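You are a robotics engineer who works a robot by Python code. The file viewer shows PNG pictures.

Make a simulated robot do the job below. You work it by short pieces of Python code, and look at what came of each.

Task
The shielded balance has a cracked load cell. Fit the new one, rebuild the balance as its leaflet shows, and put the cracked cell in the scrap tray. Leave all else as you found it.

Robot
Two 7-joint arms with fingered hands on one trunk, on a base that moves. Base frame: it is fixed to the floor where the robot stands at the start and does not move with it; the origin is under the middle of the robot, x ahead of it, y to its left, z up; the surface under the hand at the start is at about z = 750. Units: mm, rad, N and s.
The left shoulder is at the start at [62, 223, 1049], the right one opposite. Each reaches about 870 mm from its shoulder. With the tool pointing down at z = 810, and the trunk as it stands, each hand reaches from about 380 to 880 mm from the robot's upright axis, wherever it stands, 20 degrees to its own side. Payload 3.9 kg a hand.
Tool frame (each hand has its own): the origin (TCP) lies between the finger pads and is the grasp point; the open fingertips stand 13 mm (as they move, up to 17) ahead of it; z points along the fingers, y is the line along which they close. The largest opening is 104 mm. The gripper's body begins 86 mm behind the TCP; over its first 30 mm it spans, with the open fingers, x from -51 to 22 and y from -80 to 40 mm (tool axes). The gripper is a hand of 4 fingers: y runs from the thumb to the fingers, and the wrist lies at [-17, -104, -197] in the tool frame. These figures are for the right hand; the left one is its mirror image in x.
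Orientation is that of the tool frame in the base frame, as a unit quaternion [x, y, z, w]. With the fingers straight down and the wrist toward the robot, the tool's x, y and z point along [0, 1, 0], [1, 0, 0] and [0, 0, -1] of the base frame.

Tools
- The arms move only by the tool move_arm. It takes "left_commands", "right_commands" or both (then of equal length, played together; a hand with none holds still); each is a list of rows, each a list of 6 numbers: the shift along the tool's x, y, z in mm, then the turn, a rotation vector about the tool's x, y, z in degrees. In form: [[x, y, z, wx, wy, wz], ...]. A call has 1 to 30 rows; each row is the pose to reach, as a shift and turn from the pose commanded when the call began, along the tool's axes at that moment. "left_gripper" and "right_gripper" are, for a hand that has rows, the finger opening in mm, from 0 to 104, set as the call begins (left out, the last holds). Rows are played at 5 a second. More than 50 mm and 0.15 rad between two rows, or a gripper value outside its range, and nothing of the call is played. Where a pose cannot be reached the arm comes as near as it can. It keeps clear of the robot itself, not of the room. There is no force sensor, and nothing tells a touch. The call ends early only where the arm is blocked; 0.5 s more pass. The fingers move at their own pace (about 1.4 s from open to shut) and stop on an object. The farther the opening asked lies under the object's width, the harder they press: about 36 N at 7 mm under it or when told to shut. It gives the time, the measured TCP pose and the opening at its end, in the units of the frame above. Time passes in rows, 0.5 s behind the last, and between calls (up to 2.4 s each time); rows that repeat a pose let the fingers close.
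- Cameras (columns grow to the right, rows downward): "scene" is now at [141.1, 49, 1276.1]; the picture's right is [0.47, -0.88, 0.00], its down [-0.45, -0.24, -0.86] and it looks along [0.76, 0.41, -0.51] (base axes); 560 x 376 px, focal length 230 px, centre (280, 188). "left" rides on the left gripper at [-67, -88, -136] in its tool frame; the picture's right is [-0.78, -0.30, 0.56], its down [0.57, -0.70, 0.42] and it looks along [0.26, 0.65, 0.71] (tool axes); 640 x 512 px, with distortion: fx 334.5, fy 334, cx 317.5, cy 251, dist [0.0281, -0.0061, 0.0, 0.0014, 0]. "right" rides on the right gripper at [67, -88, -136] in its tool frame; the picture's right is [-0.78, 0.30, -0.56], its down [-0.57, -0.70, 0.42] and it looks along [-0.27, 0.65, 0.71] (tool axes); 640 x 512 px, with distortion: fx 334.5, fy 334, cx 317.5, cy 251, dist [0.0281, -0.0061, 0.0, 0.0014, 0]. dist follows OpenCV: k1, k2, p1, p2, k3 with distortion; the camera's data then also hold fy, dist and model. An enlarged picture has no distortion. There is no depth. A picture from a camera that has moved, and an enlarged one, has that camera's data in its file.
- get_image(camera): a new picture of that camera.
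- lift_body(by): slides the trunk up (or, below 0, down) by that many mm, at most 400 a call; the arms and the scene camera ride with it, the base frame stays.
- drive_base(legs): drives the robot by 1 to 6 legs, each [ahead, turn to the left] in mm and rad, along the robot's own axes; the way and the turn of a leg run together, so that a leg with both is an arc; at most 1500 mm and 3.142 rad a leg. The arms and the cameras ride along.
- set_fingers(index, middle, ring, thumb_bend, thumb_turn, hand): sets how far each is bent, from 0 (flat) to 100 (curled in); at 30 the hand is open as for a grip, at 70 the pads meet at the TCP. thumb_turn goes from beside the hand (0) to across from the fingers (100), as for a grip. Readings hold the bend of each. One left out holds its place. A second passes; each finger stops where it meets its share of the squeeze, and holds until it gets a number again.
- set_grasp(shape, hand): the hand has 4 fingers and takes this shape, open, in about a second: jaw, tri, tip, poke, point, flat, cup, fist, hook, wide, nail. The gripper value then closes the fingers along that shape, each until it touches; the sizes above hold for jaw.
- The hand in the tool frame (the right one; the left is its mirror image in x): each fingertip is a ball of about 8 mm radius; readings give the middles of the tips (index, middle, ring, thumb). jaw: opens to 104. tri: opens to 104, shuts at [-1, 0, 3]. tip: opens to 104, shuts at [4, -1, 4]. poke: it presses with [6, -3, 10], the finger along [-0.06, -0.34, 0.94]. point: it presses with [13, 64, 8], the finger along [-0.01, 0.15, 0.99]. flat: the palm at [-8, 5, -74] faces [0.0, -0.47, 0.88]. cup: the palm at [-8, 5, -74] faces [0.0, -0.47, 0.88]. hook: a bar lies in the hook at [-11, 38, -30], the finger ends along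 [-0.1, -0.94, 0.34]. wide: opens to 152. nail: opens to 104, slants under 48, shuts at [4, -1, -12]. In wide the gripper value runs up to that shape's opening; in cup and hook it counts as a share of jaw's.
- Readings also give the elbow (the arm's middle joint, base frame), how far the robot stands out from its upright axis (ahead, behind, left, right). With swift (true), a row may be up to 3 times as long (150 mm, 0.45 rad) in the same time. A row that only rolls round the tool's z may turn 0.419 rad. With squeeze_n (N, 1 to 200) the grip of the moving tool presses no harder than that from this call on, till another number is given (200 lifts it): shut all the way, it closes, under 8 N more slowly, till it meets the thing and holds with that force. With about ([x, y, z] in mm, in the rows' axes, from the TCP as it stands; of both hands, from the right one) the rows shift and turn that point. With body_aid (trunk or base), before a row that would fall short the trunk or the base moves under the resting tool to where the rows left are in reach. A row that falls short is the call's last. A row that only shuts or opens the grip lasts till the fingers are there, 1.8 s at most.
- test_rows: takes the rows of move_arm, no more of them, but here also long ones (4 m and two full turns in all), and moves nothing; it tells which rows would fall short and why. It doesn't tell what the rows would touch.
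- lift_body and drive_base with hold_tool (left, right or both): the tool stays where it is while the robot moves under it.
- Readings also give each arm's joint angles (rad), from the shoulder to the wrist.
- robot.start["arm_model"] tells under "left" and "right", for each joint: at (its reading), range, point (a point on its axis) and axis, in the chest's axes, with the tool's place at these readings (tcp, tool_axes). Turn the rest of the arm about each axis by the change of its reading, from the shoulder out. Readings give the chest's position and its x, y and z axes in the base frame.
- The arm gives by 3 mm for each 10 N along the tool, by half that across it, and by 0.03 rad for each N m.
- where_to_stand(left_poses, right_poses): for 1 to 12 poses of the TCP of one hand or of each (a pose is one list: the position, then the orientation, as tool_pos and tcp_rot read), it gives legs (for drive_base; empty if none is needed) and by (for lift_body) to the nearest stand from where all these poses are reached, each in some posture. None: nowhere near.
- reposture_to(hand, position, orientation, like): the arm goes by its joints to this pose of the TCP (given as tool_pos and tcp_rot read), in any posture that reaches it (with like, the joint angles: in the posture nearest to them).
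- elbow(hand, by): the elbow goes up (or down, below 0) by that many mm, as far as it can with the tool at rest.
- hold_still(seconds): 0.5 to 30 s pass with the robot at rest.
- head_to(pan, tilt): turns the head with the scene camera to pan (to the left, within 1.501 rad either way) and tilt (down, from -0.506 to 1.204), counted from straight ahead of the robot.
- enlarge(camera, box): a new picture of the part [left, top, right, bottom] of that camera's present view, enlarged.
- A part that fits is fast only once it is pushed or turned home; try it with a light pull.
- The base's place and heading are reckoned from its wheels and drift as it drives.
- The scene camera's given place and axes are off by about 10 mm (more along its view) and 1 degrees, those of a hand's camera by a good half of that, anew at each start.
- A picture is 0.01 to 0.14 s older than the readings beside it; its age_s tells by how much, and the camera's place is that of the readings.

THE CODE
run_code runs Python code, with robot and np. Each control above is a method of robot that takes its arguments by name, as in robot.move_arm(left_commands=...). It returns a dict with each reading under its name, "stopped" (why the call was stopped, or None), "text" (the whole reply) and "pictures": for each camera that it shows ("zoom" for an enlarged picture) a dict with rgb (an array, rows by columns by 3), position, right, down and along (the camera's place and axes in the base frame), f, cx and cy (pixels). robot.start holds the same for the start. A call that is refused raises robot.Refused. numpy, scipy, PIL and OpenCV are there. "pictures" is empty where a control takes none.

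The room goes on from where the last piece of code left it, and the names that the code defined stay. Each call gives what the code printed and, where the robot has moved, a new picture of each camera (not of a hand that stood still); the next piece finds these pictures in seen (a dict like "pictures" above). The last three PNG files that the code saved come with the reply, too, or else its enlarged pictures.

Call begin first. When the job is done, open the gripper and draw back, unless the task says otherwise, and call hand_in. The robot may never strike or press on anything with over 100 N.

Request:
begin()

```text
The code runs in /workdir/runs/start0.
clock: 0.0
left_tool_pos: [397.5, 458.1, 963.4]
left_tcp_rot: [0.707, 0.707, 0.001, 0.0]
left_width: 103.8
left_shape: jaw
left_bend: [30.0, 30.0, 30.0, 30.0, 98.0]
left_fingertips: [[-11.7, 58.7, 3.1], [11.3, 60.3, 3.8], [34.8, 60.0, -0.2], [0.0, -60.1, 0.6]]
left_joint angles: [-0.377, 1.11, 0.892, 2.332, 1.363, -1.593, 0.304]
left_elbow: [11.9, 489.6, 947.7]
right_tool_pos: [575.4, 59.7, 961.1]
right_tcp_rot: [0.707, 0.707, 0.001, 0.0]
right_width: 103.4
right_shape: jaw
right_bend: [30.0, 30.0, 30.0, 30.0, 98.0]
right_fingertips: [[11.5, 58.8, 3.1], [-11.3, 59.5, 4.4], [-34.6, 58.6, 0.4], [0.1, -60.2, 1.1]]
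right_joint angles: [1.651, 0.672, -1.145, 1.504, -1.997, 1.499, -1.976]
right_elbow: [369.5, -283.0, 1125.3]
trunk travel left (down, up): [-500.0, 440.0]
robot x, y, heading: [1.0, -0.4, -0.003]
stands out: [653.0, 235.0, 558.0, 349.0]
chest position: [0.6, -0.1, 1046.8]
chest axes: [[1.0, 0.0, -0.0001], [0.0, 1.0, -0.0002], [0.0001, 0.0002, 1.0]]
head pan, tilt: [0.492, 0.536]
at 0 s; pictures: scene, right, left
```

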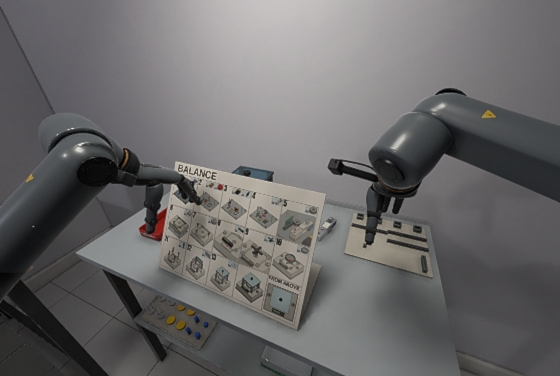

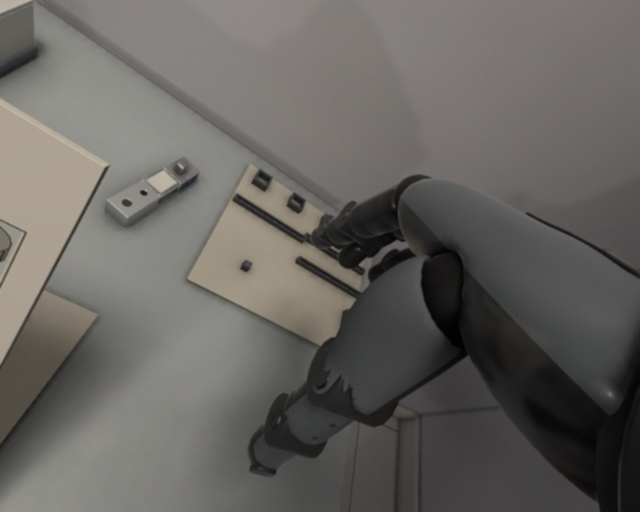

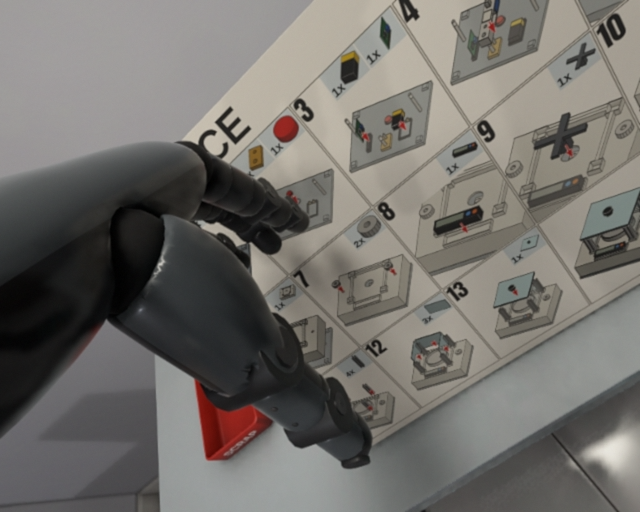

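```python
import numpy as np, json
from PIL import Image
print(robot.start.keys())
print(robot.start['arm_model'])
r=robot.enlarge(camera='scene', box=[150,150,340,335])
print(r['text'])
for k,v in r['pictures'].items(): print(k, v['rgb'].shape, {a:b for a,b in v.items() if a!='rgb'})
```

```text
dict_keys(['stopped', 'text', 'clock', 'left_tool_pos', 'left_tcp_rot', 'left_width', 'left_shape', 'left_bend', 'left_fingertips', 'left_joint angles', 'left_elbow', 'right_tool_pos', 'right_tcp_rot', 'right_width', 'right_shape', 'right_bend', 'right_fingertips', 'right_joint angles', 'right_elbow', 'trunk travel left (down, up)', 'robot x, y, heading', 'stands out', 'chest position', 'chest axes', 'head pan, tilt', 'pictures', 'arm_model'])
{'left': {'at': [-0.37769, 1.10985, 0.89221, 2.33228, 1.36275, -1.59314, 0.30421], 'range': [[-1.15192, 2.96706], [-0.40143, 2.56563], [-2.56563, 2.56563], [0.03491, 2.51327], [-2.86234, 2.86234], [-2.00713, 2.00713], [-3.00197, 3.00197]], 'point': [[69.9, 153.4, 0.1], [62.3, 222.5, 1.5], [40.2, 298.9, -33.1], [12.3, 490.0, -100.6], [104.7, 485.1, -35.6], [292.9, 474.4, 112.7], [326.0, 474.4, 68.8]], 'axis': [[0.0, -0.9553, -0.2957], [0.9296, 0.109, -0.3521], [0.2542, -0.8813, 0.3983], [0.556, -0.2037, -0.8058], [-0.7482, 0.2996, -0.592], [-0.2394, -0.954, -0.1802], [-0.6019, 0.0001, 0.7986]], 'slides': [False, False, False, False, False, False, False], 'tcp': [397.3, 457.6, -83.9], 'tool_axes': [[0.0002, 1.0, 0.0], [1.0, -0.0002, 0.0001], [0.0001, 0.0, -1.0]]}, 'right': {'at': [1.65126, 0.67108, -1.14424, 1.50517, -1.99718, 1.49994, -1.97536], 'range': [[-1.15192, 2.96706], [-0.40143, 2.56563], [-2.56563, 2.56563], [0.03491, 2.51327], [-2.86234, 2.86234], [-2.00713, 2.00713], [-3.00197, 3.00197]], 'point': [[69.9, -153.7, 0.1], [90.3, -216.7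, 21.2], [170.9, -244.8, 36.8], [367.7, -282.5, 78.0], [433.6, -193.9, 102.6], [471.0, 42.8, 110.3], [504.1, 42.8, 66.3]], 'axis': [[0.0, -0.9554, 0.2954], [0.0804, -0.2944, -0.9523], [0.9289, -0.3244, 0.1787], [-0.2228, -0.1038, 0.9693], [0.3562, 0.9169, 0.1801], [-0.7341, 0.3938, -0.5532], [0.6019, 0.0002, -0.7986]], 'slides': [False, False, False, False, False, False, False], 'tcp': [575.5, 59.7, -86.3], 'tool_axes': [[0.0, 1.0, 0.0003], [1.0, 0.0, 0.0001], [0.0001, 0.0003, -1.0]]}}
2.03 times; it has an f, cx and cy of its own
zoom (376, 560, 3) {'position': array([ 141.1,   49. , 1276.1]), 'right': array([ 4.729e-01, -8.811e-01,  1.000e-04]), 'down': array([-0.4502, -0.2417, -0.8596]), 'along': array([ 0.7574,  0.4064, -0.511 ]), 'f': 466.6, 'cx': 351.1, 'cy': 77.2, 'age_s': 0.03}
at 0 s; pictures: 002_zoom.png
```

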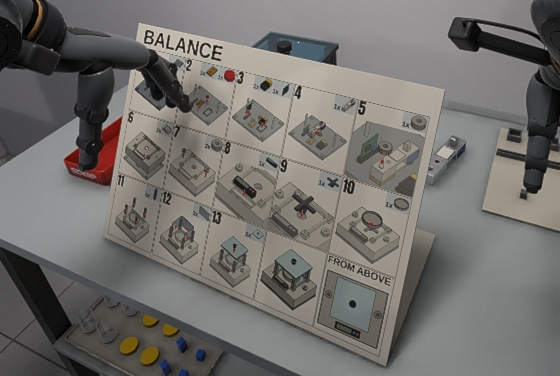

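```python
def zoom(cam, box, name=None, scale=1):
    r=robot.enlarge(camera=cam, box=[int(b) for b in box])
    p=r['pictures']['zoom']
    if name:
        im=Image.fromarray(p['rgb'])
        if scale!=1: im=im.resize((int(im.width*scale),int(im.height*scale)),Image.LANCZOS)
        im.save(name)
    return p
ps=[zoom('scene',[168,170,252,226]), zoom('scene',[235,185,325,245]), zoom('scene',[158,205,245,263]), zoom('scene',[225,225,315,285]), zoom('scene',[155,238,242,296]), zoom('scene',[222,260,312,320])]
print([p['rgb'].shape for p in ps])
def mosaic(ps, cols, name, scale=1):
    ims=[p['rgb'] if isinstance(p,dict) else p for p in ps]
    h=max(i.shape[0] for i in ims); w=max(i.shape[1] for i in ims)
    rows=(len(ims)+cols-1)//cols
    M=np.zeros((rows*h,cols*w,3),np.uint8)
    for k,i in enumerate(ims):
        M[(k//cols)*h:(k//cols)*h+i.shape[0],(k%cols)*w:(k%cols)*w+i.shape[1]]=i
    im=Image.fromarray(M)
    if scale!=1: im=im.resize((int(im.width*scale),int(im.height*scale)),Image.LANCZOS)
    im.save(name)
mosaic(ps[0:2],2,'a.png',1.5);mosaic(ps[2:4],2,'b.png',1.5);mosaic(ps[4:6],2,'c.png',1.5)
```

```text
[(376, 560, 3), (376, 560, 3), (376, 560, 3), (376, 560, 3), (376, 560, 3), (376, 560, 3)]
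at 0 s; pictures: a.png, b.png, c.png
```

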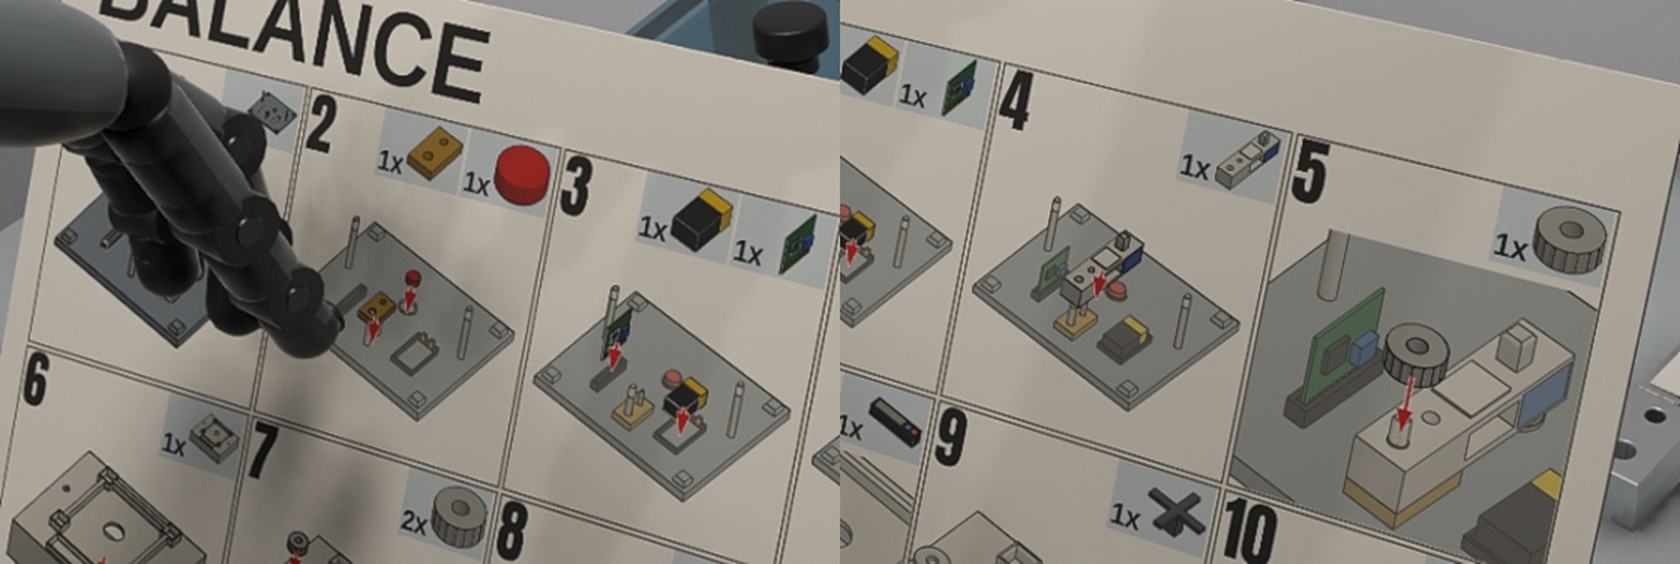

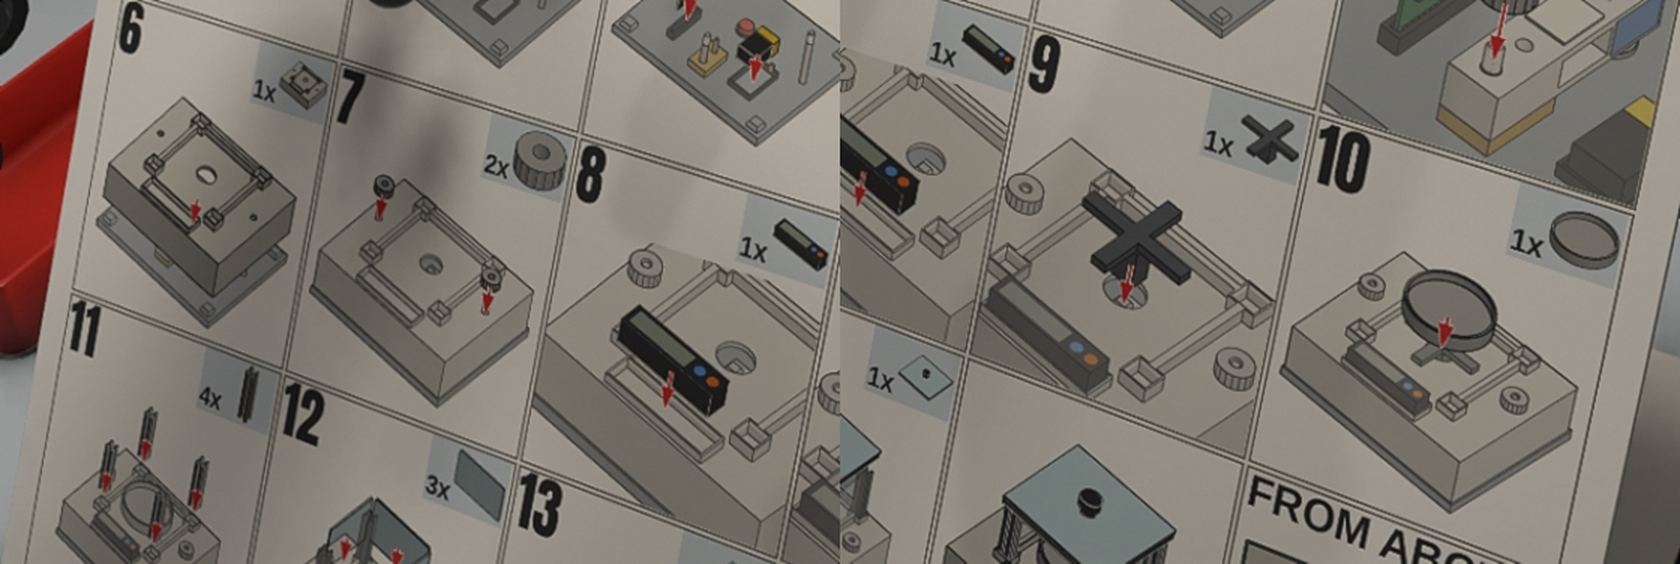

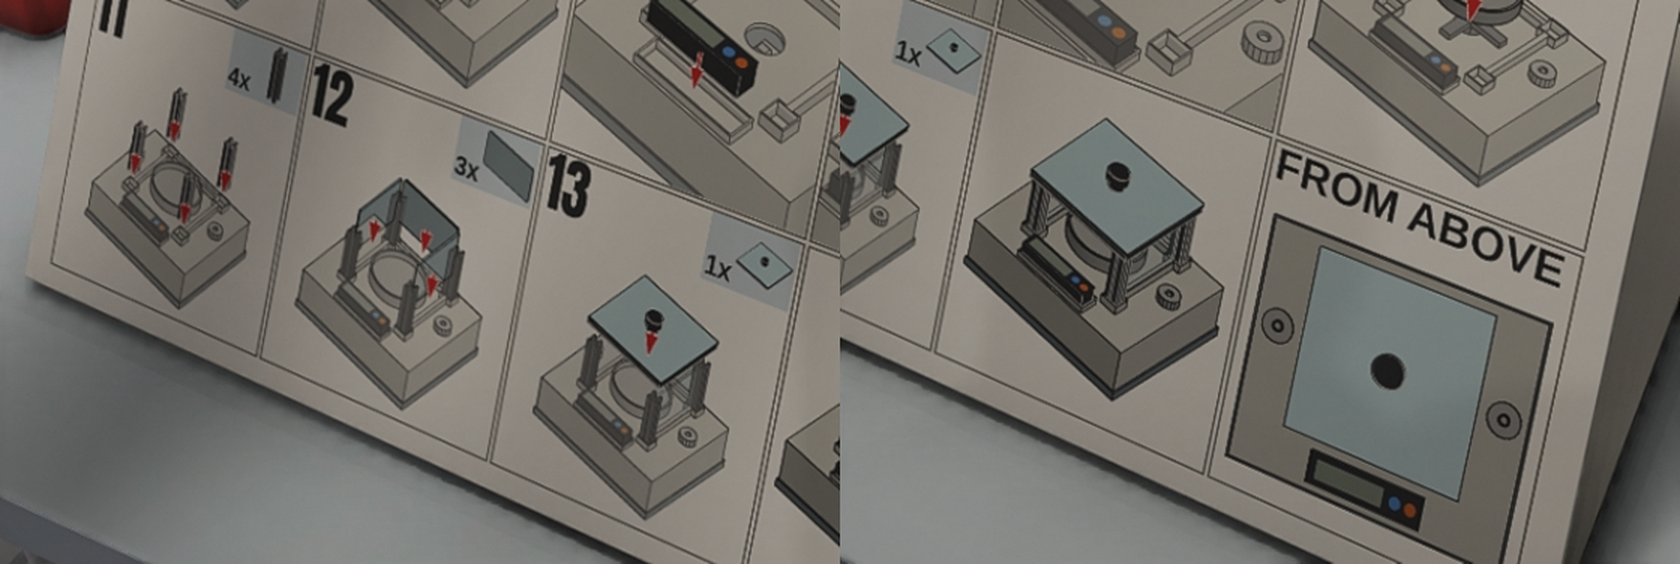

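```python
import time, cv2
def ray(p,u,v):
    if 'dist' in p and p['dist'] is not None and np.any(np.array(p['dist'])!=0):
        K=np.array([[p['f'],0,p['cx']],[0,p.get('fy',p['f']),p['cy']],[0,0,1]])
        x,y=cv2.undistortPoints(np.array([[[u,v]]],float),K,np.array(p['dist'],float))[0,0]
    else:
        x=(u-p['cx'])/p['f']; y=(v-p['cy'])/p.get('fy',p['f'])
    d=x*np.array(p['right'])+y*np.array(p['down'])+np.array(p['along'])
    return np.array(p['position'],float), d/np.linalg.norm(d)
def onz(p,u,v,z):
    o,d=ray(p,u,v); return o+d*(z-o[2])/d[2]
def proj(p,X):
    X=np.atleast_2d(np.array(X,float))-np.array(p['position'])
    x=X@np.array(p['right']);y=X@np.array(p['down']);z=X@np.array(p['along'])
    x=x/z;y=y/z
    if 'dist' in p and p['dist'] is not None:
        k1,k2,p1,p2,k3=p['dist']; r2=x*x+y*y; c=1+k1*r2+k2*r2*r2+k3*r2**3
        x,y=x*c+2*p1*x*y+p2*(r2+2*x*x), y*c+p1*(r2+2*y*y)+2*p2*x*y
    return np.stack([p['f']*x+p['cx'],p.get('fy',p['f'])*y+p['cy']],1)
S=robot.start['pictures']
print({k:{a:b for a,b in v.items() if a!='rgb'} for k,v in S.items()})
s=S['scene']
for n,(u,v) in dict(tFL=(76,253),tfront=(315,364),tright=(458,376),tBR=(430,225),leafL=(158,270),leafR=(298,329),leafBack=(321,265),mat1=(345,253),mat2=(432,277),mat3=(429,226),mat4=(353,212),cell=(327,228),tray=(152,230)).items():
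    print(n,onz(s,u,v,750).round())
```

```text
{'scene': {'position': array([ 141.1,   49. , 1276.1]), 'right': array([ 4.729e-01, -8.811e-01,  1.000e-04]), 'down': array([-0.4502, -0.2417, -0.8596]), 'along': array([ 0.7574,  0.4064, -0.511 ]), 'f': 229.6, 'cx': 280.0, 'cy': 188.0, 'age_s': 0.03}, 'right': {'position': array([ 486.9,  127.2, 1096.1]), 'right': array([ 0.2962, -0.7763,  0.5565]), 'down': array([-0.7016, -0.5721, -0.4248]), 'along': array([ 0.6481, -0.2646, -0.7141]), 'f': 334.5, 'cx': 317.5, 'cy': 251.0, 'fy': 334.0, 'dist': array([ 0.0281, -0.0061,  0.    ,  0.0014,  0.    ]), 'model': 'radial', 'age_s': 0.047}, 'left': {'position': array([ 310.1,  390.2, 1101.1]), 'right': array([-0.2961, -0.7761, -0.5568]), 'down': array([-0.7012,  0.5724, -0.4249]), 'along': array([ 0.6484,  0.2646, -0.7137]), 'f': 334.5, 'cx': 317.5, 'cy': 251.0, 'fy': 334.0, 'dist': array([ 0.0281, -0.0061,  0.    ,  0.0014,  0.    ]), 'model': 'radial', 'age_s': 0.038}}
tFL [287. 831. 750.]
tfront [359.  88. 750.]
tright [ 468. -157.  750.]
tBR [ 946. -120.  750.]
leafL [363. 556. 750.]
leafR [403. 145. 750.]
leafBack [596. 160. 750.]
mat1 [674. 111. 750.]
mat2 [ 699. -120.  750.]
mat3 [ 938. -116.  750.]
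mat4 [895. 137. 750.]
cell [759. 195. 750.]
tray [465. 721. 750.]
at 0 s; pictures: none, as the robot has not moved
```

```python
r=robot.lift_body(by=350)
r=robot.head_to(pan=0.5,tilt=0.8)
print(r['text'])
```

```text
clock: 6.0
left_tool_pos: [397.5, 457.8, 1312.6]
left_tcp_rot: [0.707, 0.707, 0.001, 0.0]
left_width: 103.8
left_shape: jaw
left_bend: [30.0, 30.0, 30.0, 30.0, 98.0]
left_fingertips: [[-11.7, 58.7, 3.1], [11.3, 60.3, 3.8], [34.8, 60.0, -0.2], [0.0, -60.1, 0.6]]
left_joint angles: [-0.375, 1.114, 0.895, 2.328, 1.367, -1.597, 0.304]
left_elbow: [13.0, 490.6, 1294.7]
right_tool_pos: [576.2, 59.9, 1310.3]
right_tcp_rot: [0.707, 0.707, 0.001, 0.0]
right_width: 103.4
right_shape: jaw
right_bend: [30.0, 30.0, 30.0, 30.0, 98.0]
right_fingertips: [[11.5, 58.8, 3.1], [-11.3, 59.5, 4.4], [-34.8, 60.7, -0.7], [0.1, -60.2, 1.1]]
right_joint angles: [1.651, 0.67, -1.14, 1.503, -1.997, 1.503, -1.979]
right_elbow: [368.5, -283.2, 1473.3]
trunk travel left (down, up): [-850.0, 90.0]
robot x, y, heading: [1.0, -0.4, -0.003]
stands out: [653.0, 235.0, 559.0, 349.0]
chest position: [-0.4, -0.2, 1395.1]
chest axes: [[1.0, 0.0, -0.0002], [0.0, 1.0, -0.0002], [0.0002, 0.0002, 1.0]]
head pan, tilt: [0.499, 0.798]
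at 6 s; pictures: scene, right, left
```

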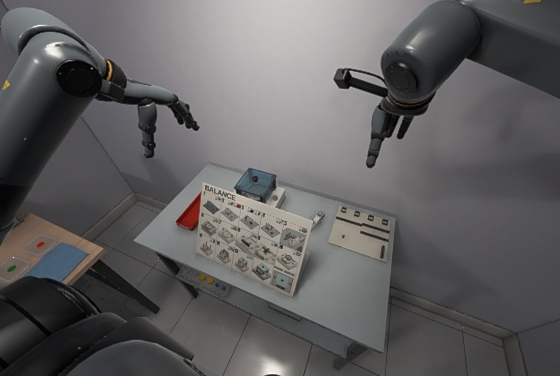

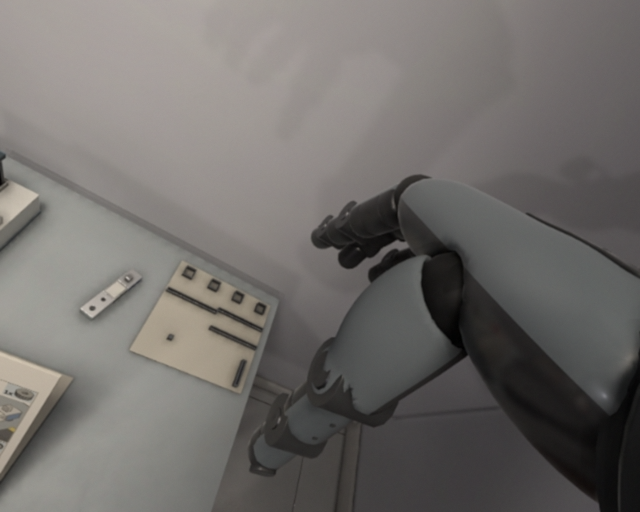

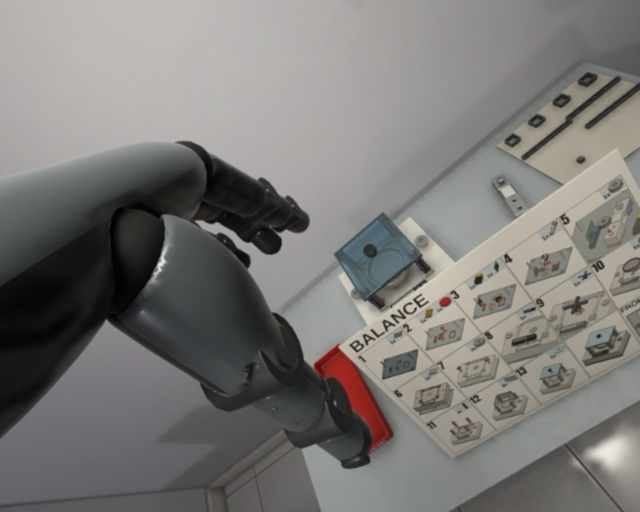

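```python
P0=dict(seen)
a=zoom('left',[320,195,460,325]); b=zoom('right',[120,245,290,400]); c=zoom('right',[70,260,160,330]); d=zoom('scene',[170,150,340,300])
e=zoom('left',[345,335,435,405]);f=zoom('scene',[228,160,292,210])
mosaic([a,b],2,'a.png',1.3); mosaic([c,e],2,'b.png',1.3); mosaic([d,f],2,'c.png',1.5)
Z0=dict(a=a,b=b,c=c,d=d,e=e,f=f)
```

```text
at 6 s; pictures: a.png, b.png, c.png
```

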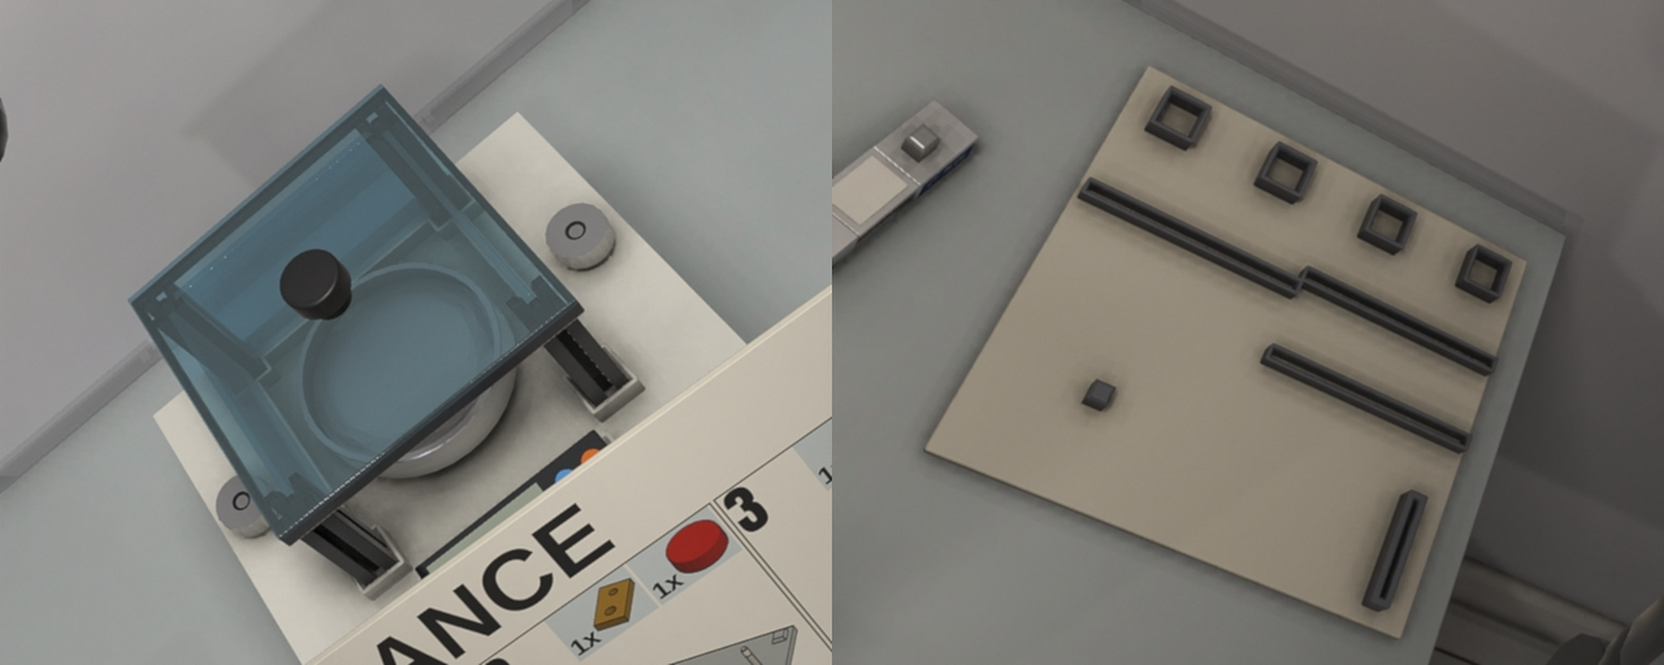

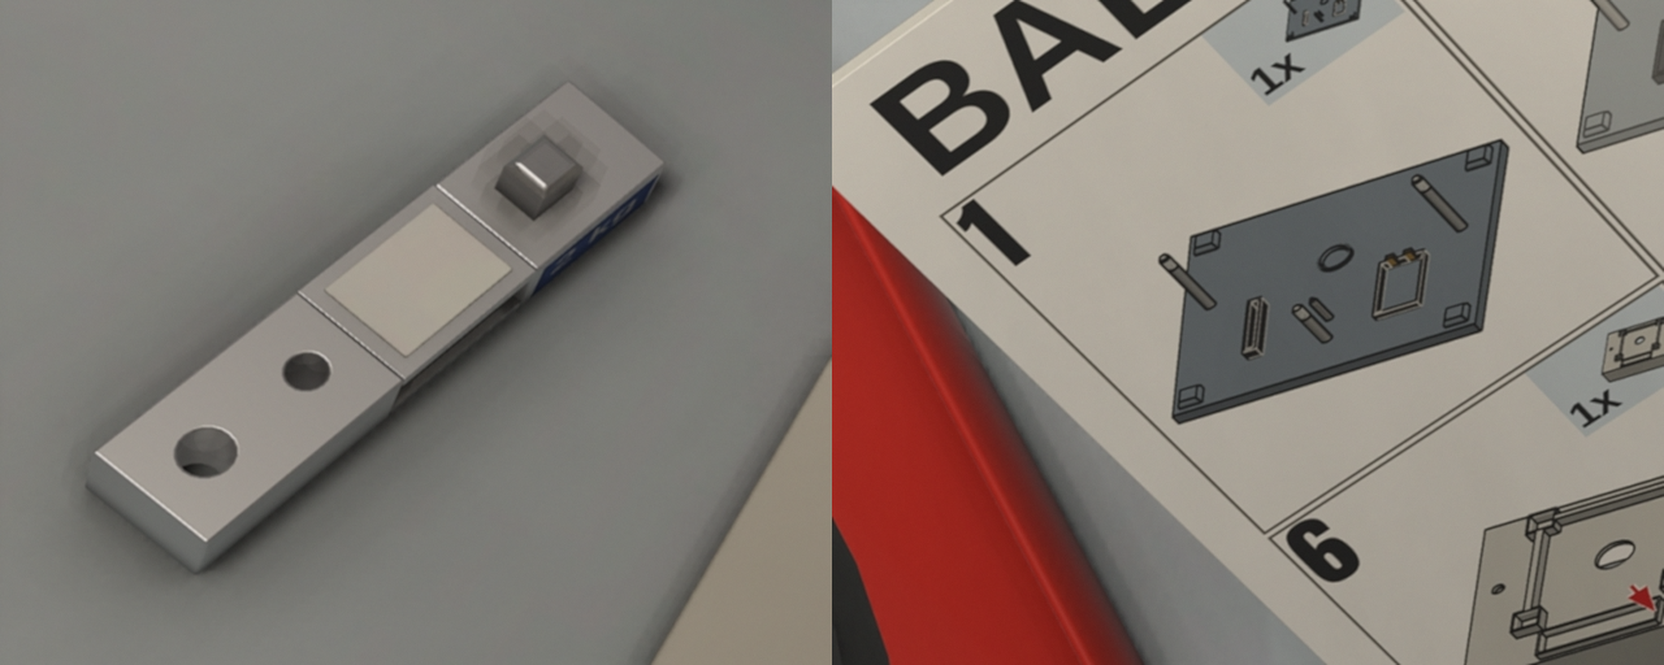

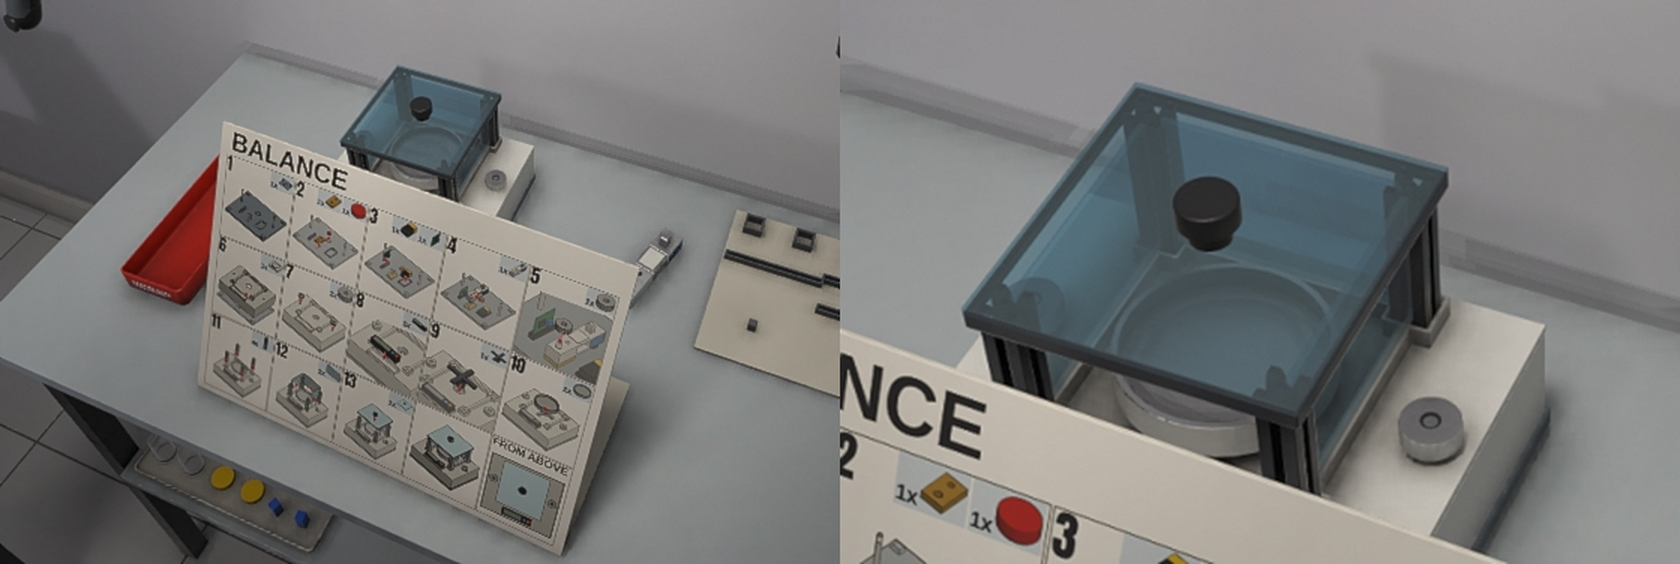

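```python
ps=[]
for pan,tilt in [(1.4,0.9),(0.0,1.1),(-1.2,0.9),(0.7,1.15)]:
    robot.head_to(pan=pan,tilt=tilt); ps.append(robot.get_image(camera='scene')['pictures']['scene'])
mosaic(ps,2,'a.png',1.5)
ROOM=ps
robot.head_to(pan=0.5,tilt=0.8)
```

```text
at 15 s; pictures: scene, a.png
```

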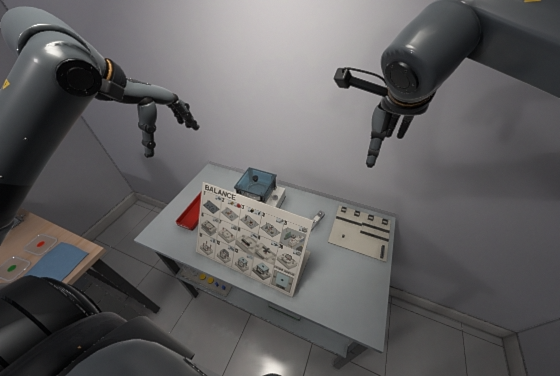

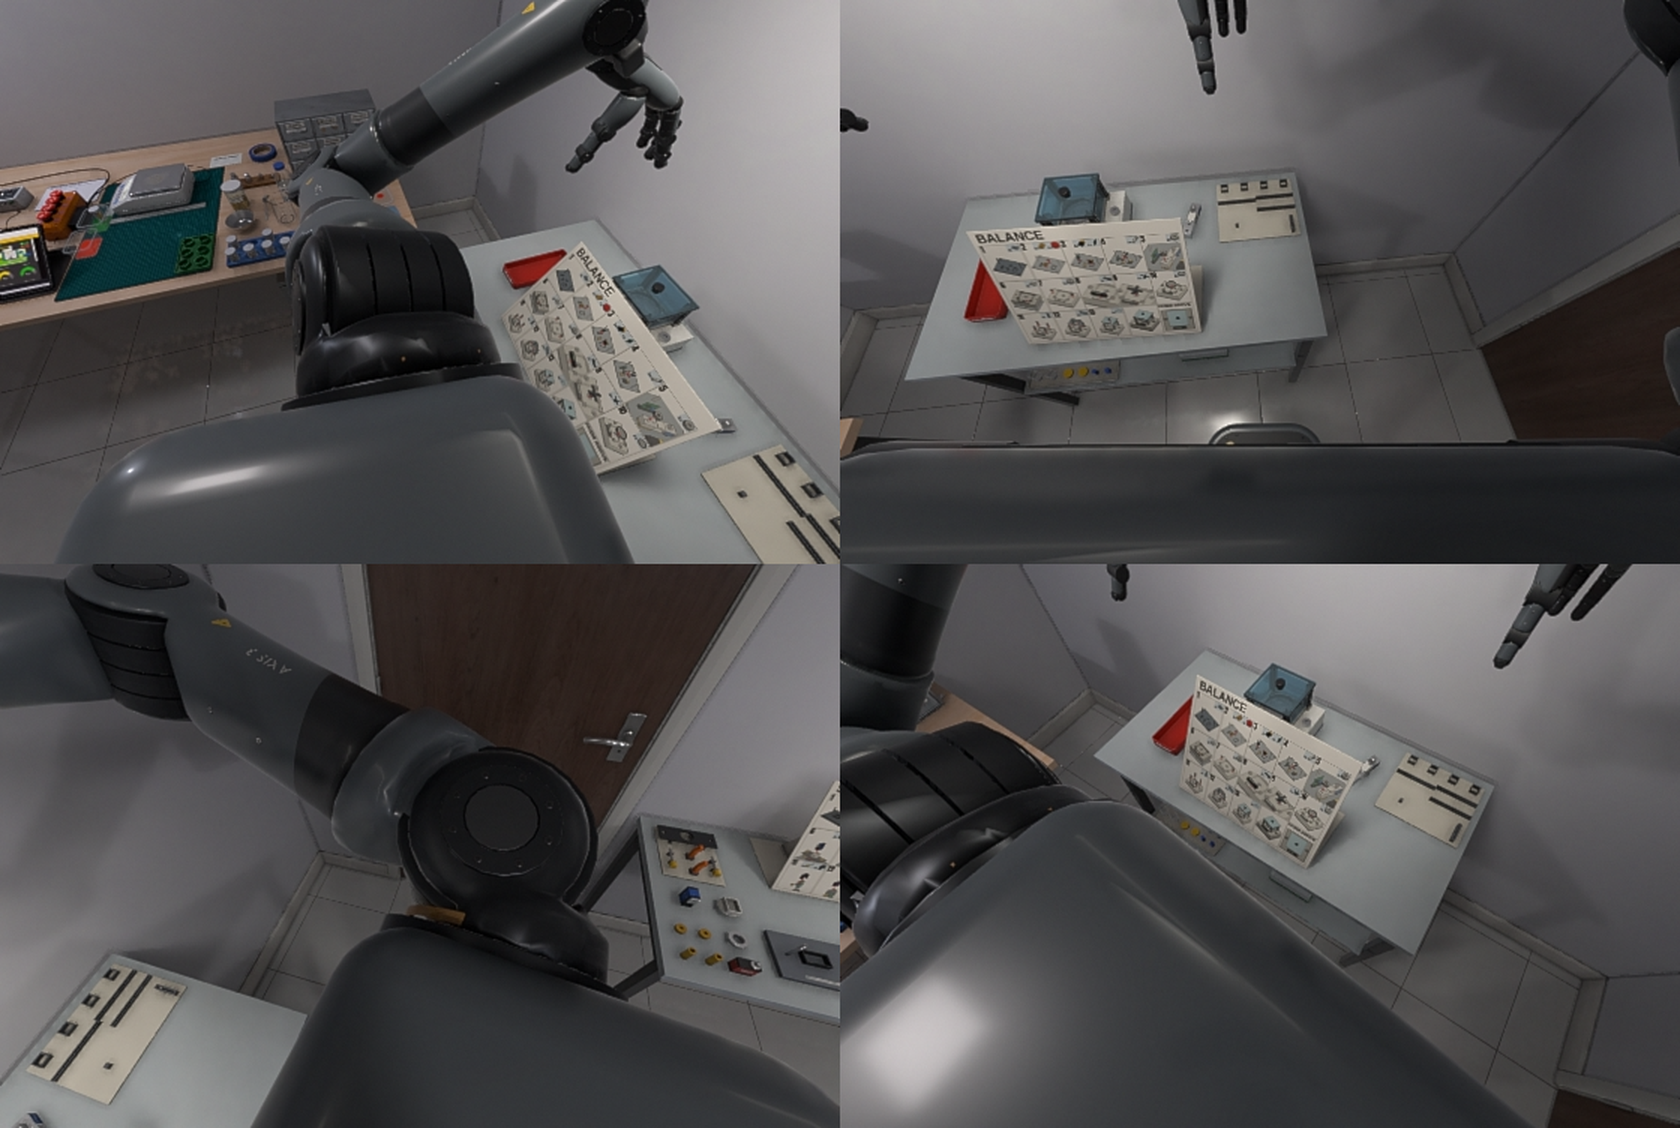

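```python
from scipy.spatial.transform import Rotation as Rot, Slerp
from scipy.optimize import least_squares
np.set_printoptions(precision=2,suppress=True,linewidth=160)
def tri(obs):
    A=np.zeros((3,3));b=np.zeros(3);L=[]
    for p,u,v in obs:
        o,d=ray(p,u,v);M=np.eye(3)-np.outer(d,d);A+=M;b+=M@o;L.append((o,M))
    X=np.linalg.solve(A,b)
    return X,[round(float(np.linalg.norm(M@(X-o))),1) for o,M in L]
s0=S['scene'];s1=P0['scene'];l1=P0['left'];r1=P0['right']
print('leaf TL',tri([(s0,175,162),(s1,203,182),(l1,339,346)]))
print('leaf TR',tri([(s0,325,193),(s1,313,220),(l1,617,150),(r1,74,379),(S['right'],109,165)]))
print('leaf BL',tri([(s0,158,270),(s1,195,252),(l1,455,458)]))
print('leaf BR',tri([(s0,298,329),(s1,292,296)]))
za=Z0['a'];zf=Z0['f']
for n,(a,b) in dict(knob=((314,280),(1207-840,200)),lidBL=((382,86),(1136-840,83)),).items(): pass
k=1/1.3;m=1/1.5
print('knob',tri([(za,314*k,280*k),(zf,(1207-840)*m,198*m)]))
print('lid BR',tri([(za,382*k,86*k),(zf,(1447-840)*m,168*m)]))
print('lid BL',tri([(za,129*k,300*k),(zf,(1136-840)*m,83*m)]))
print('lid FL',tri([(za,279*k,538*k),(zf,(963-840)*m,310*m)]))
print('lid FR',tri([(za,581*k,302*k),(zf,(1300-840)*m,412*m)]))
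print('nutR',tri([(za,576*k,230*k),(zf,(1430-840)*m,418*m)]))
print('house BR',tri([(za,517*k,112*k),(zf,(1545-840)*m,322*m)]))
for n,(u,v) in dict(FL=(134,240),FR=(385,352),BR=(397,216),BL=(210,162)).items(): print(n,onz(s1,u,v,750))
for n,(u,v) in dict(FL=(905,378),FR=(1327,334),BR=(1296,172),BL=(969,198)).items(): print(n,onz(ROOM[1],(u-840)/1.5,v/1.5,750))
print('base front',onz(ROOM[1],(1265-840)/1.5,424/1.5,250))
print('other table',onz(s1,104,248,750),onz(s1,30,213,750))
```

```text
leaf TL (array([ 524.42,  582.07, 1011.55]), [5.0, 2.0, 3.2])
leaf TR (array([ 545.6 ,  156.81, 1021.01]), [2.1, 5.6, 2.2, 3.8, 6.4])
leaf BL (array([372.02, 571.75, 737.77]), [4.0, 6.1, 2.3])
leaf BR (array([419.31, 150.68, 717.99]), [0.2, 0.2])
knob (array([714.36, 484.24, 919.41]), [1.8, 1.8])
lid BR (array([792.26, 422.69, 898.99]), [1.9, 1.9])
lid BL (array([779.59, 562.81, 896.77]), [0.9, 0.9])
lid FL (array([642.42, 550.18, 891.99]), [0.5, 0.5])
lid FR (array([654.19, 407.51, 896.12]), [2.0, 2.0])
nutR (array([725.16, 394.28, 830.36]), [2.2, 2.2])
house BR (array([805.26, 384.56, 816.54]), [3.0, 3.0])
FL [292.41 834.91 750.  ]
FR [ 397.89 -174.34  750.  ]
BR [ 957.01 -120.85  750.  ]
BL [848.22 897.12 750.  ]
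FL [287.53 835.3  750.  ]
FR [ 396.3  -166.83  750.  ]
BR [ 938.94 -114.86  750.  ]
BL [830.77 894.21 750.  ]
base front [228.78 -17.69 250.  ]
other table [208.32 910.61 750.  ] [ 156.38 1386.25  750.  ]
at 15 s; pictures: none, as the robot has not moved
```

```python
ST=dict(robot.start)
LOG=[]
def upd(r):
    global ST
    if 'left_tool_pos' in r: ST=r
    if r.get('stopped'): print('STOPPED:',r['stopped'])
    return r
def pose(h,s=None):
    s=s or ST
    return np.array(s[h+'_tool_pos'],float),Rot.from_quat(s[h+'_tcp_rot']).as_matrix()
r=upd(robot.drive_base(legs=[[0,1.42],[385,0],[0,-1.42+0.109]]))
print(r['text'])
print(repr(r['left_tool_pos']),repr(r['left_tcp_rot']))
robot.head_to(pan=0.0,tilt=1.0)
```

```text
clock: 23.9
left_tool_pos: [452.7, 850.2, 1312.2]
left_tcp_rot: [0.687, 0.726, 0.0, 0.0]
left_width: 103.8
left_shape: jaw
left_bend: [30.0, 30.0, 30.0, 30.0, 98.0]
left_fingertips: [[-11.7, 58.7, 3.1], [11.3, 60.3, 3.8], [34.8, 60.0, -0.2], [0.0, -60.1, 0.6]]
left_joint angles: [-0.375, 1.112, 0.895, 2.332, 1.367, -1.599, 0.305]
left_elbow: [66.6, 859.9, 1293.7]
right_tool_pos: [653.5, 462.1, 1310.6]
right_tcp_rot: [0.687, 0.726, 0.001, 0.0]
right_width: 103.4
right_shape: jaw
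right_bend: [30.0, 30.0, 30.0, 30.0, 98.0]
right_fingertips: [[11.5, 58.8, 3.1], [-11.3, 59.5, 4.4], [-34.8, 60.7, -0.7], [0.1, -60.2, 1.1]]
right_joint angles: [1.651, 0.672, -1.14, 1.504, -1.997, 1.503, -1.979]
right_elbow: [465.7, 110.2, 1472.5]
trunk travel left (down, up): [-848.0, 92.0]
robot x, y, heading: [78.7, 371.9, 0.055]
stands out: [653.0, 243.0, 559.0, 349.0]
chest position: [82.1, 370.6, 1394.6]
chest axes: [[0.9985, 0.0546, 0.0001], [-0.0546, 0.9985, -0.0005], [-0.0001, 0.0005, 1.0]]
head pan, tilt: [0.499, 0.799]
[452.7, 850.2, 1312.2] [0.687, 0.726, 0.0, 0.0]
at 25 s; pictures: scene, right, left
```

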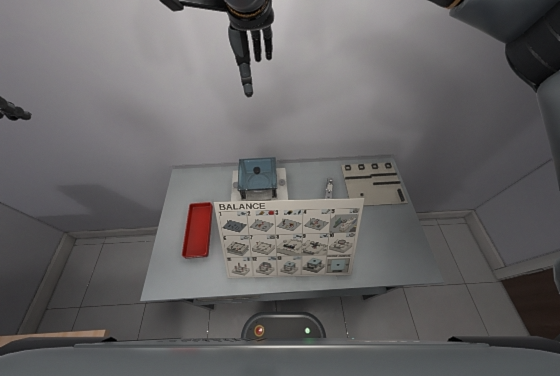

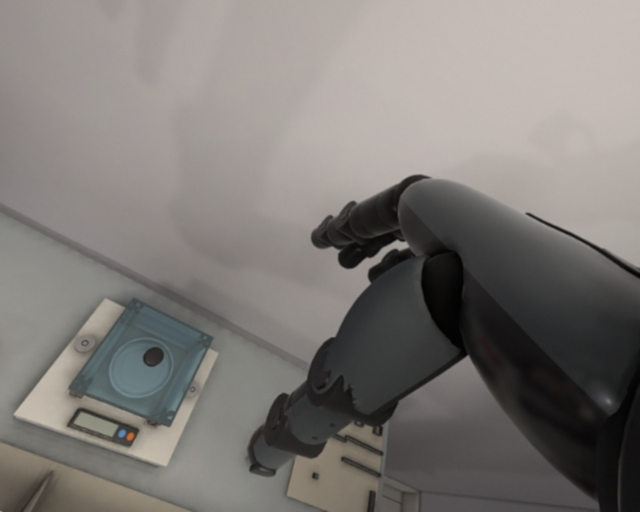

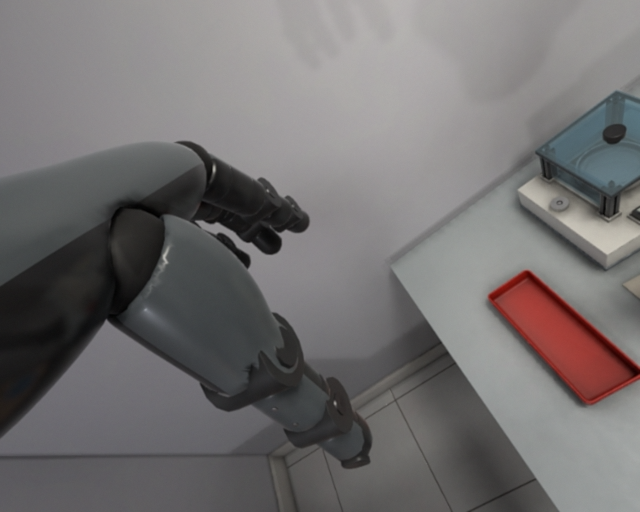

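```python
AM=robot.start['arm_model']
def fk(h,q,chest=None):
    m=AM[h]; R=np.eye(3); t=np.zeros(3); pts=[]
    for i in range(7):
        p=np.array(m['point'][i]);a=np.array(m['axis'][i]);a=a/np.linalg.norm(a)
        pts.append(R@p+t)
        Ri=Rot.from_rotvec(a*(q[i]-m['at'][i])).as_matrix()
        t=t+R@(p-Ri@p); R=R@Ri
    tcp=R@np.array(m['tcp'])+t; Rt=R@np.array(m['tool_axes']).T
    pts=np.array(pts)
    if chest is None: chest=(np.array(ST['chest position']),np.array(ST['chest axes']).T)
    c,C=chest
    return C@tcp+c, C@Rt, pts@C.T+c
for h in ('left','right'):
    p,R,pts=fk(h,ST[h+'_joint angles']); print(p,pose(h)[0]); print(pts, ST[h+'_elbow'])
P1=dict(seen)
a=zoom('right',[5,285,225,475]); b=zoom('left',[505,80,640,280]); c=zoom('scene',[170,140,420,290])
mosaic([a,b],2,'a.png',1.3); mosaic([c],1,'b.png',2)
Z1=dict(a=a,b=b,c=c)
```

```text
[ 453.21  848.78 1311.83] [ 452.7  850.2 1312.2]
[[ 143.52  527.59 1394.63]
 [ 132.21  596.18 1395.98]
 [ 106.17  671.35 1361.44]
 [  68.28  860.83 1294.22]
 [ 160.5   860.81 1359.66]
 [ 348.47  860.02 1508.64]
 [ 381.43  861.78 1464.67]] [66.6, 859.9, 1293.7]
[ 653.79  461.02 1309.97] [ 653.5  462.1 1310.6]
[[ 160.29  220.95 1394.78]
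 [ 184.09  159.16 1415.91]
 [ 266.08  135.44 1431.53]
 [ 464.59  108.35 1472.9 ]
 [ 525.65  200.24 1497.92]
 [ 550.37  438.56 1506.57]
 [ 583.42  440.34 1462.58]] [465.7, 110.2, 1472.5]
at 25 s; pictures: a.png, b.png
```

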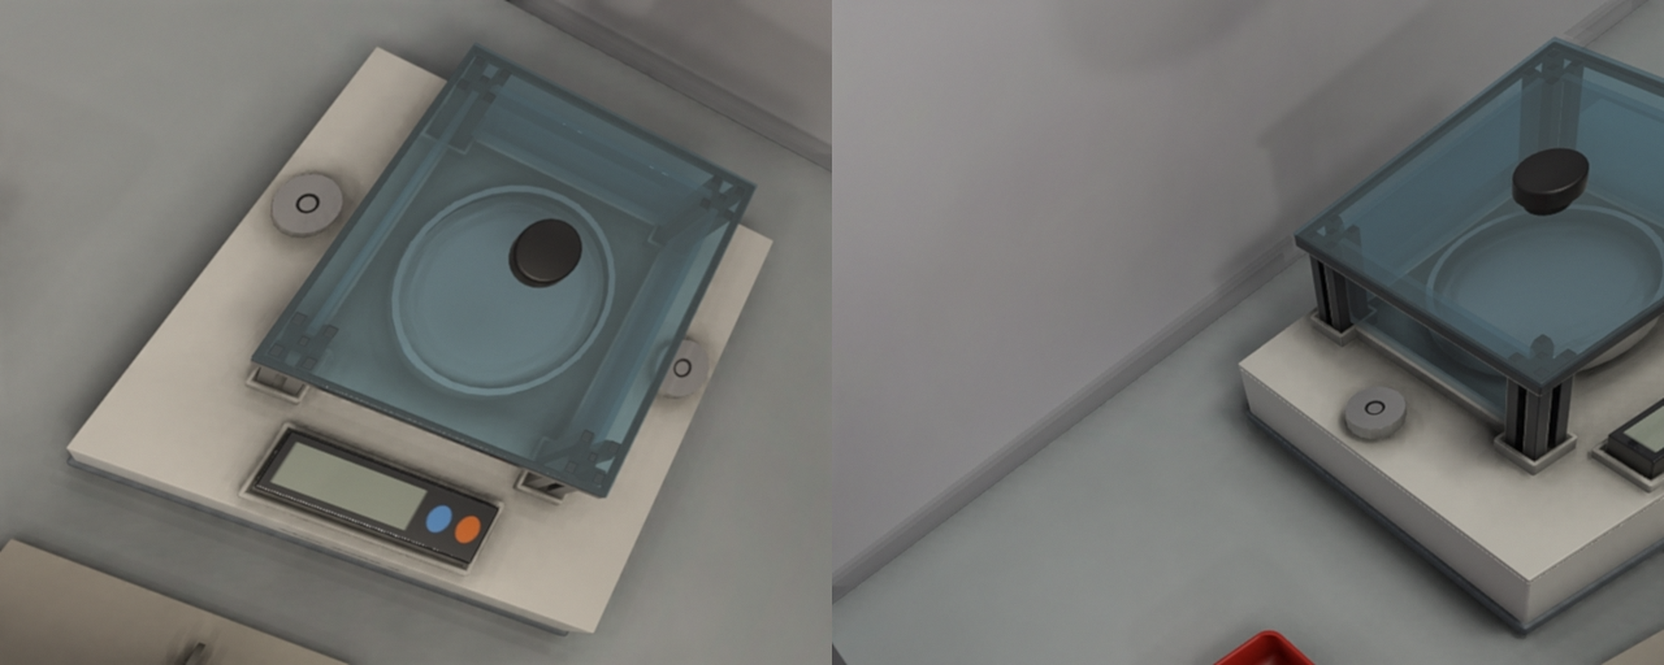

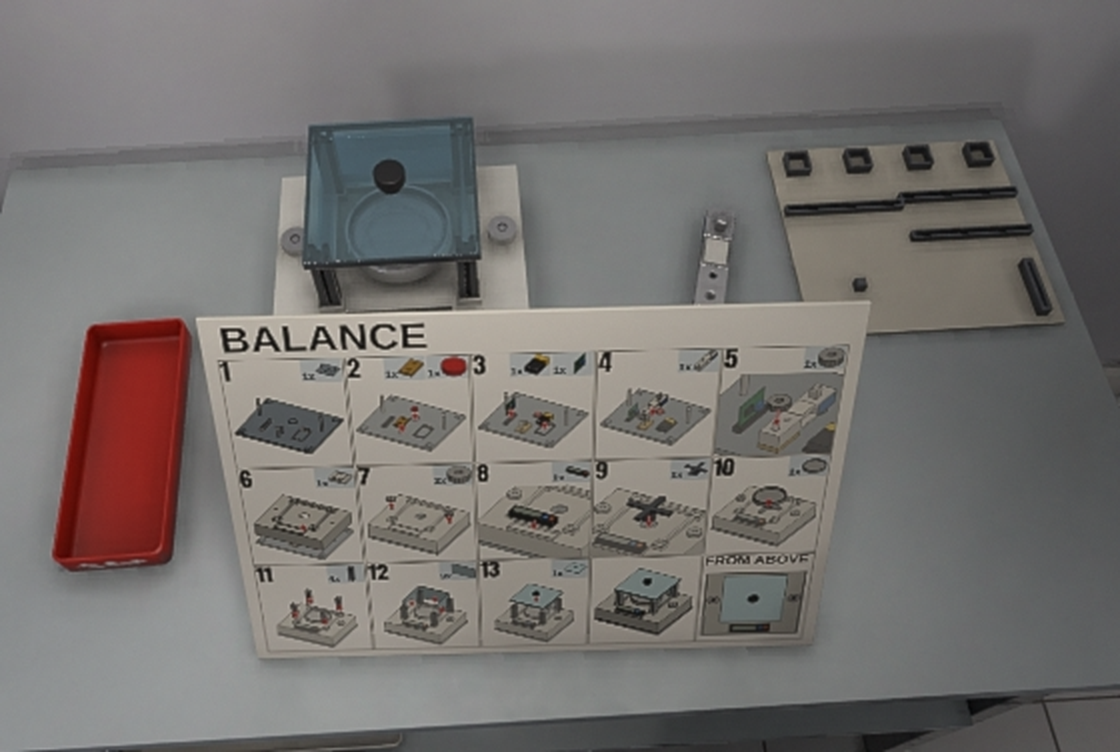

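```python
za,zb,zc=Z1['a'],Z1['b'],Z1['c'];k=1/1.3
def T3(n,a=None,b=None,c=None):
    o=[]
    if a:o.append((za,a[0]*k,a[1]*k))
    if b:o.append((zb,(b[0]-832)*k,b[1]*k))
    if c:o.append((zc,c[0]/2,c[1]/2))
    X,e=tri(o);print(n,X,e);return X
T3('hFL',(67,450),(1529,580))
T3('hBL',(378,46),(1239,366),(282,178))
T3('hBR',(773,241),None,(517,165))
T3('nutL',(307,203),(1375,407),(293,238))
T3('nutR',(682,367),None,(502,227))
T3('knob',(549,250),(1551,171),(388,173))
T3('lidFL',(251,359),(1540,387),(303,264))
T3('lidBL',(473,44),(1295,236),(309,125))
T3('lidBR',(757,186),(1556,38),(472,118))
for n,(u,v,z) in dict(lTL=(196,318,1015),lTR=(870,300,1015),lBL=(259,657,752),lBR=(812,643,752),trayBL=(87,320,775),trayBR=(188,318,775),trayFL=(52,560,775),trayFR=(170,560,775),tBL=(8,170,750),tBR=(1000,120,750),tF1=(0,740,750),tF2=(1120,686,750),mBL=(767,151,752),mBR=(1008,141,752),mFR=(1064,323,752),peg=(860,283,765),cellB=(719,213,768),cellH=(710,294,768)).items(): print(n,onz(zc,u/2,v/2,z))
print('leafbase',onz(za,12*k,540*k,753),onz(za,350*k,664*k,753))
print('hFR',onz(za,594*k,632*k,812),'hFL',onz(za,67*k,450*k,812))
```

```text
hFL [577.96 590.23 843.02] [0.4, 0.4]
hBL [759.38 608.01 832.42] [6.6, 1.9, 6.7]
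hBR [788.05 397.53 824.15] [10.0, 10.0]
nutL [685.85 582.25 848.58] [5.8, 2.3, 5.6]
nutR [710.9  406.53 836.59] [8.7, 8.7]
knob [697.25 494.6  932.66] [6.6, 2.7, 5.6]
lidFL [622.95 553.78 909.94] [5.7, 2.2, 5.3]
lidBL [755.05 570.12 914.46] [6.7, 2.4, 6.7]
lidBR [771.63 434.94 913.37] [8.7, 2.7, 7.2]
lTL [ 514.65  582.78 1015.  ]
lTR [ 552.04  157.35 1015.  ]
lBL [365.27 566.47 752.  ]
lBR [399.7  142.39 752.  ]
trayBL [636.2 766.3 775. ]
trayBR [643.38 676.5  775.  ]
trayFL [423.22 735.89 775.  ]
trayFR [428.47 643.71 775.  ]
tBL [816.05 905.03 750.  ]
tBR [ 940.07 -112.96  750.  ]
tF1 [297.17 747.13 750.  ]
tF2 [382.03 -87.56 750.  ]
mBL [882.95 135.19 752.  ]
mBR [ 910.31 -114.14  752.  ]
mFR [ 696.41 -119.96  752.  ]
peg [720.91  66.43 765.  ]
cellB [790.85 192.72 768.  ]
cellH [699.3  206.55 768.  ]
leafbase [547.98 591.47 753.  ] [560.47 453.93 753.  ]
hFR [605.78 381.35 812.  ] hFL [578.5  593.35 812.  ]
at 25 s; pictures: none, as the robot has not moved
```

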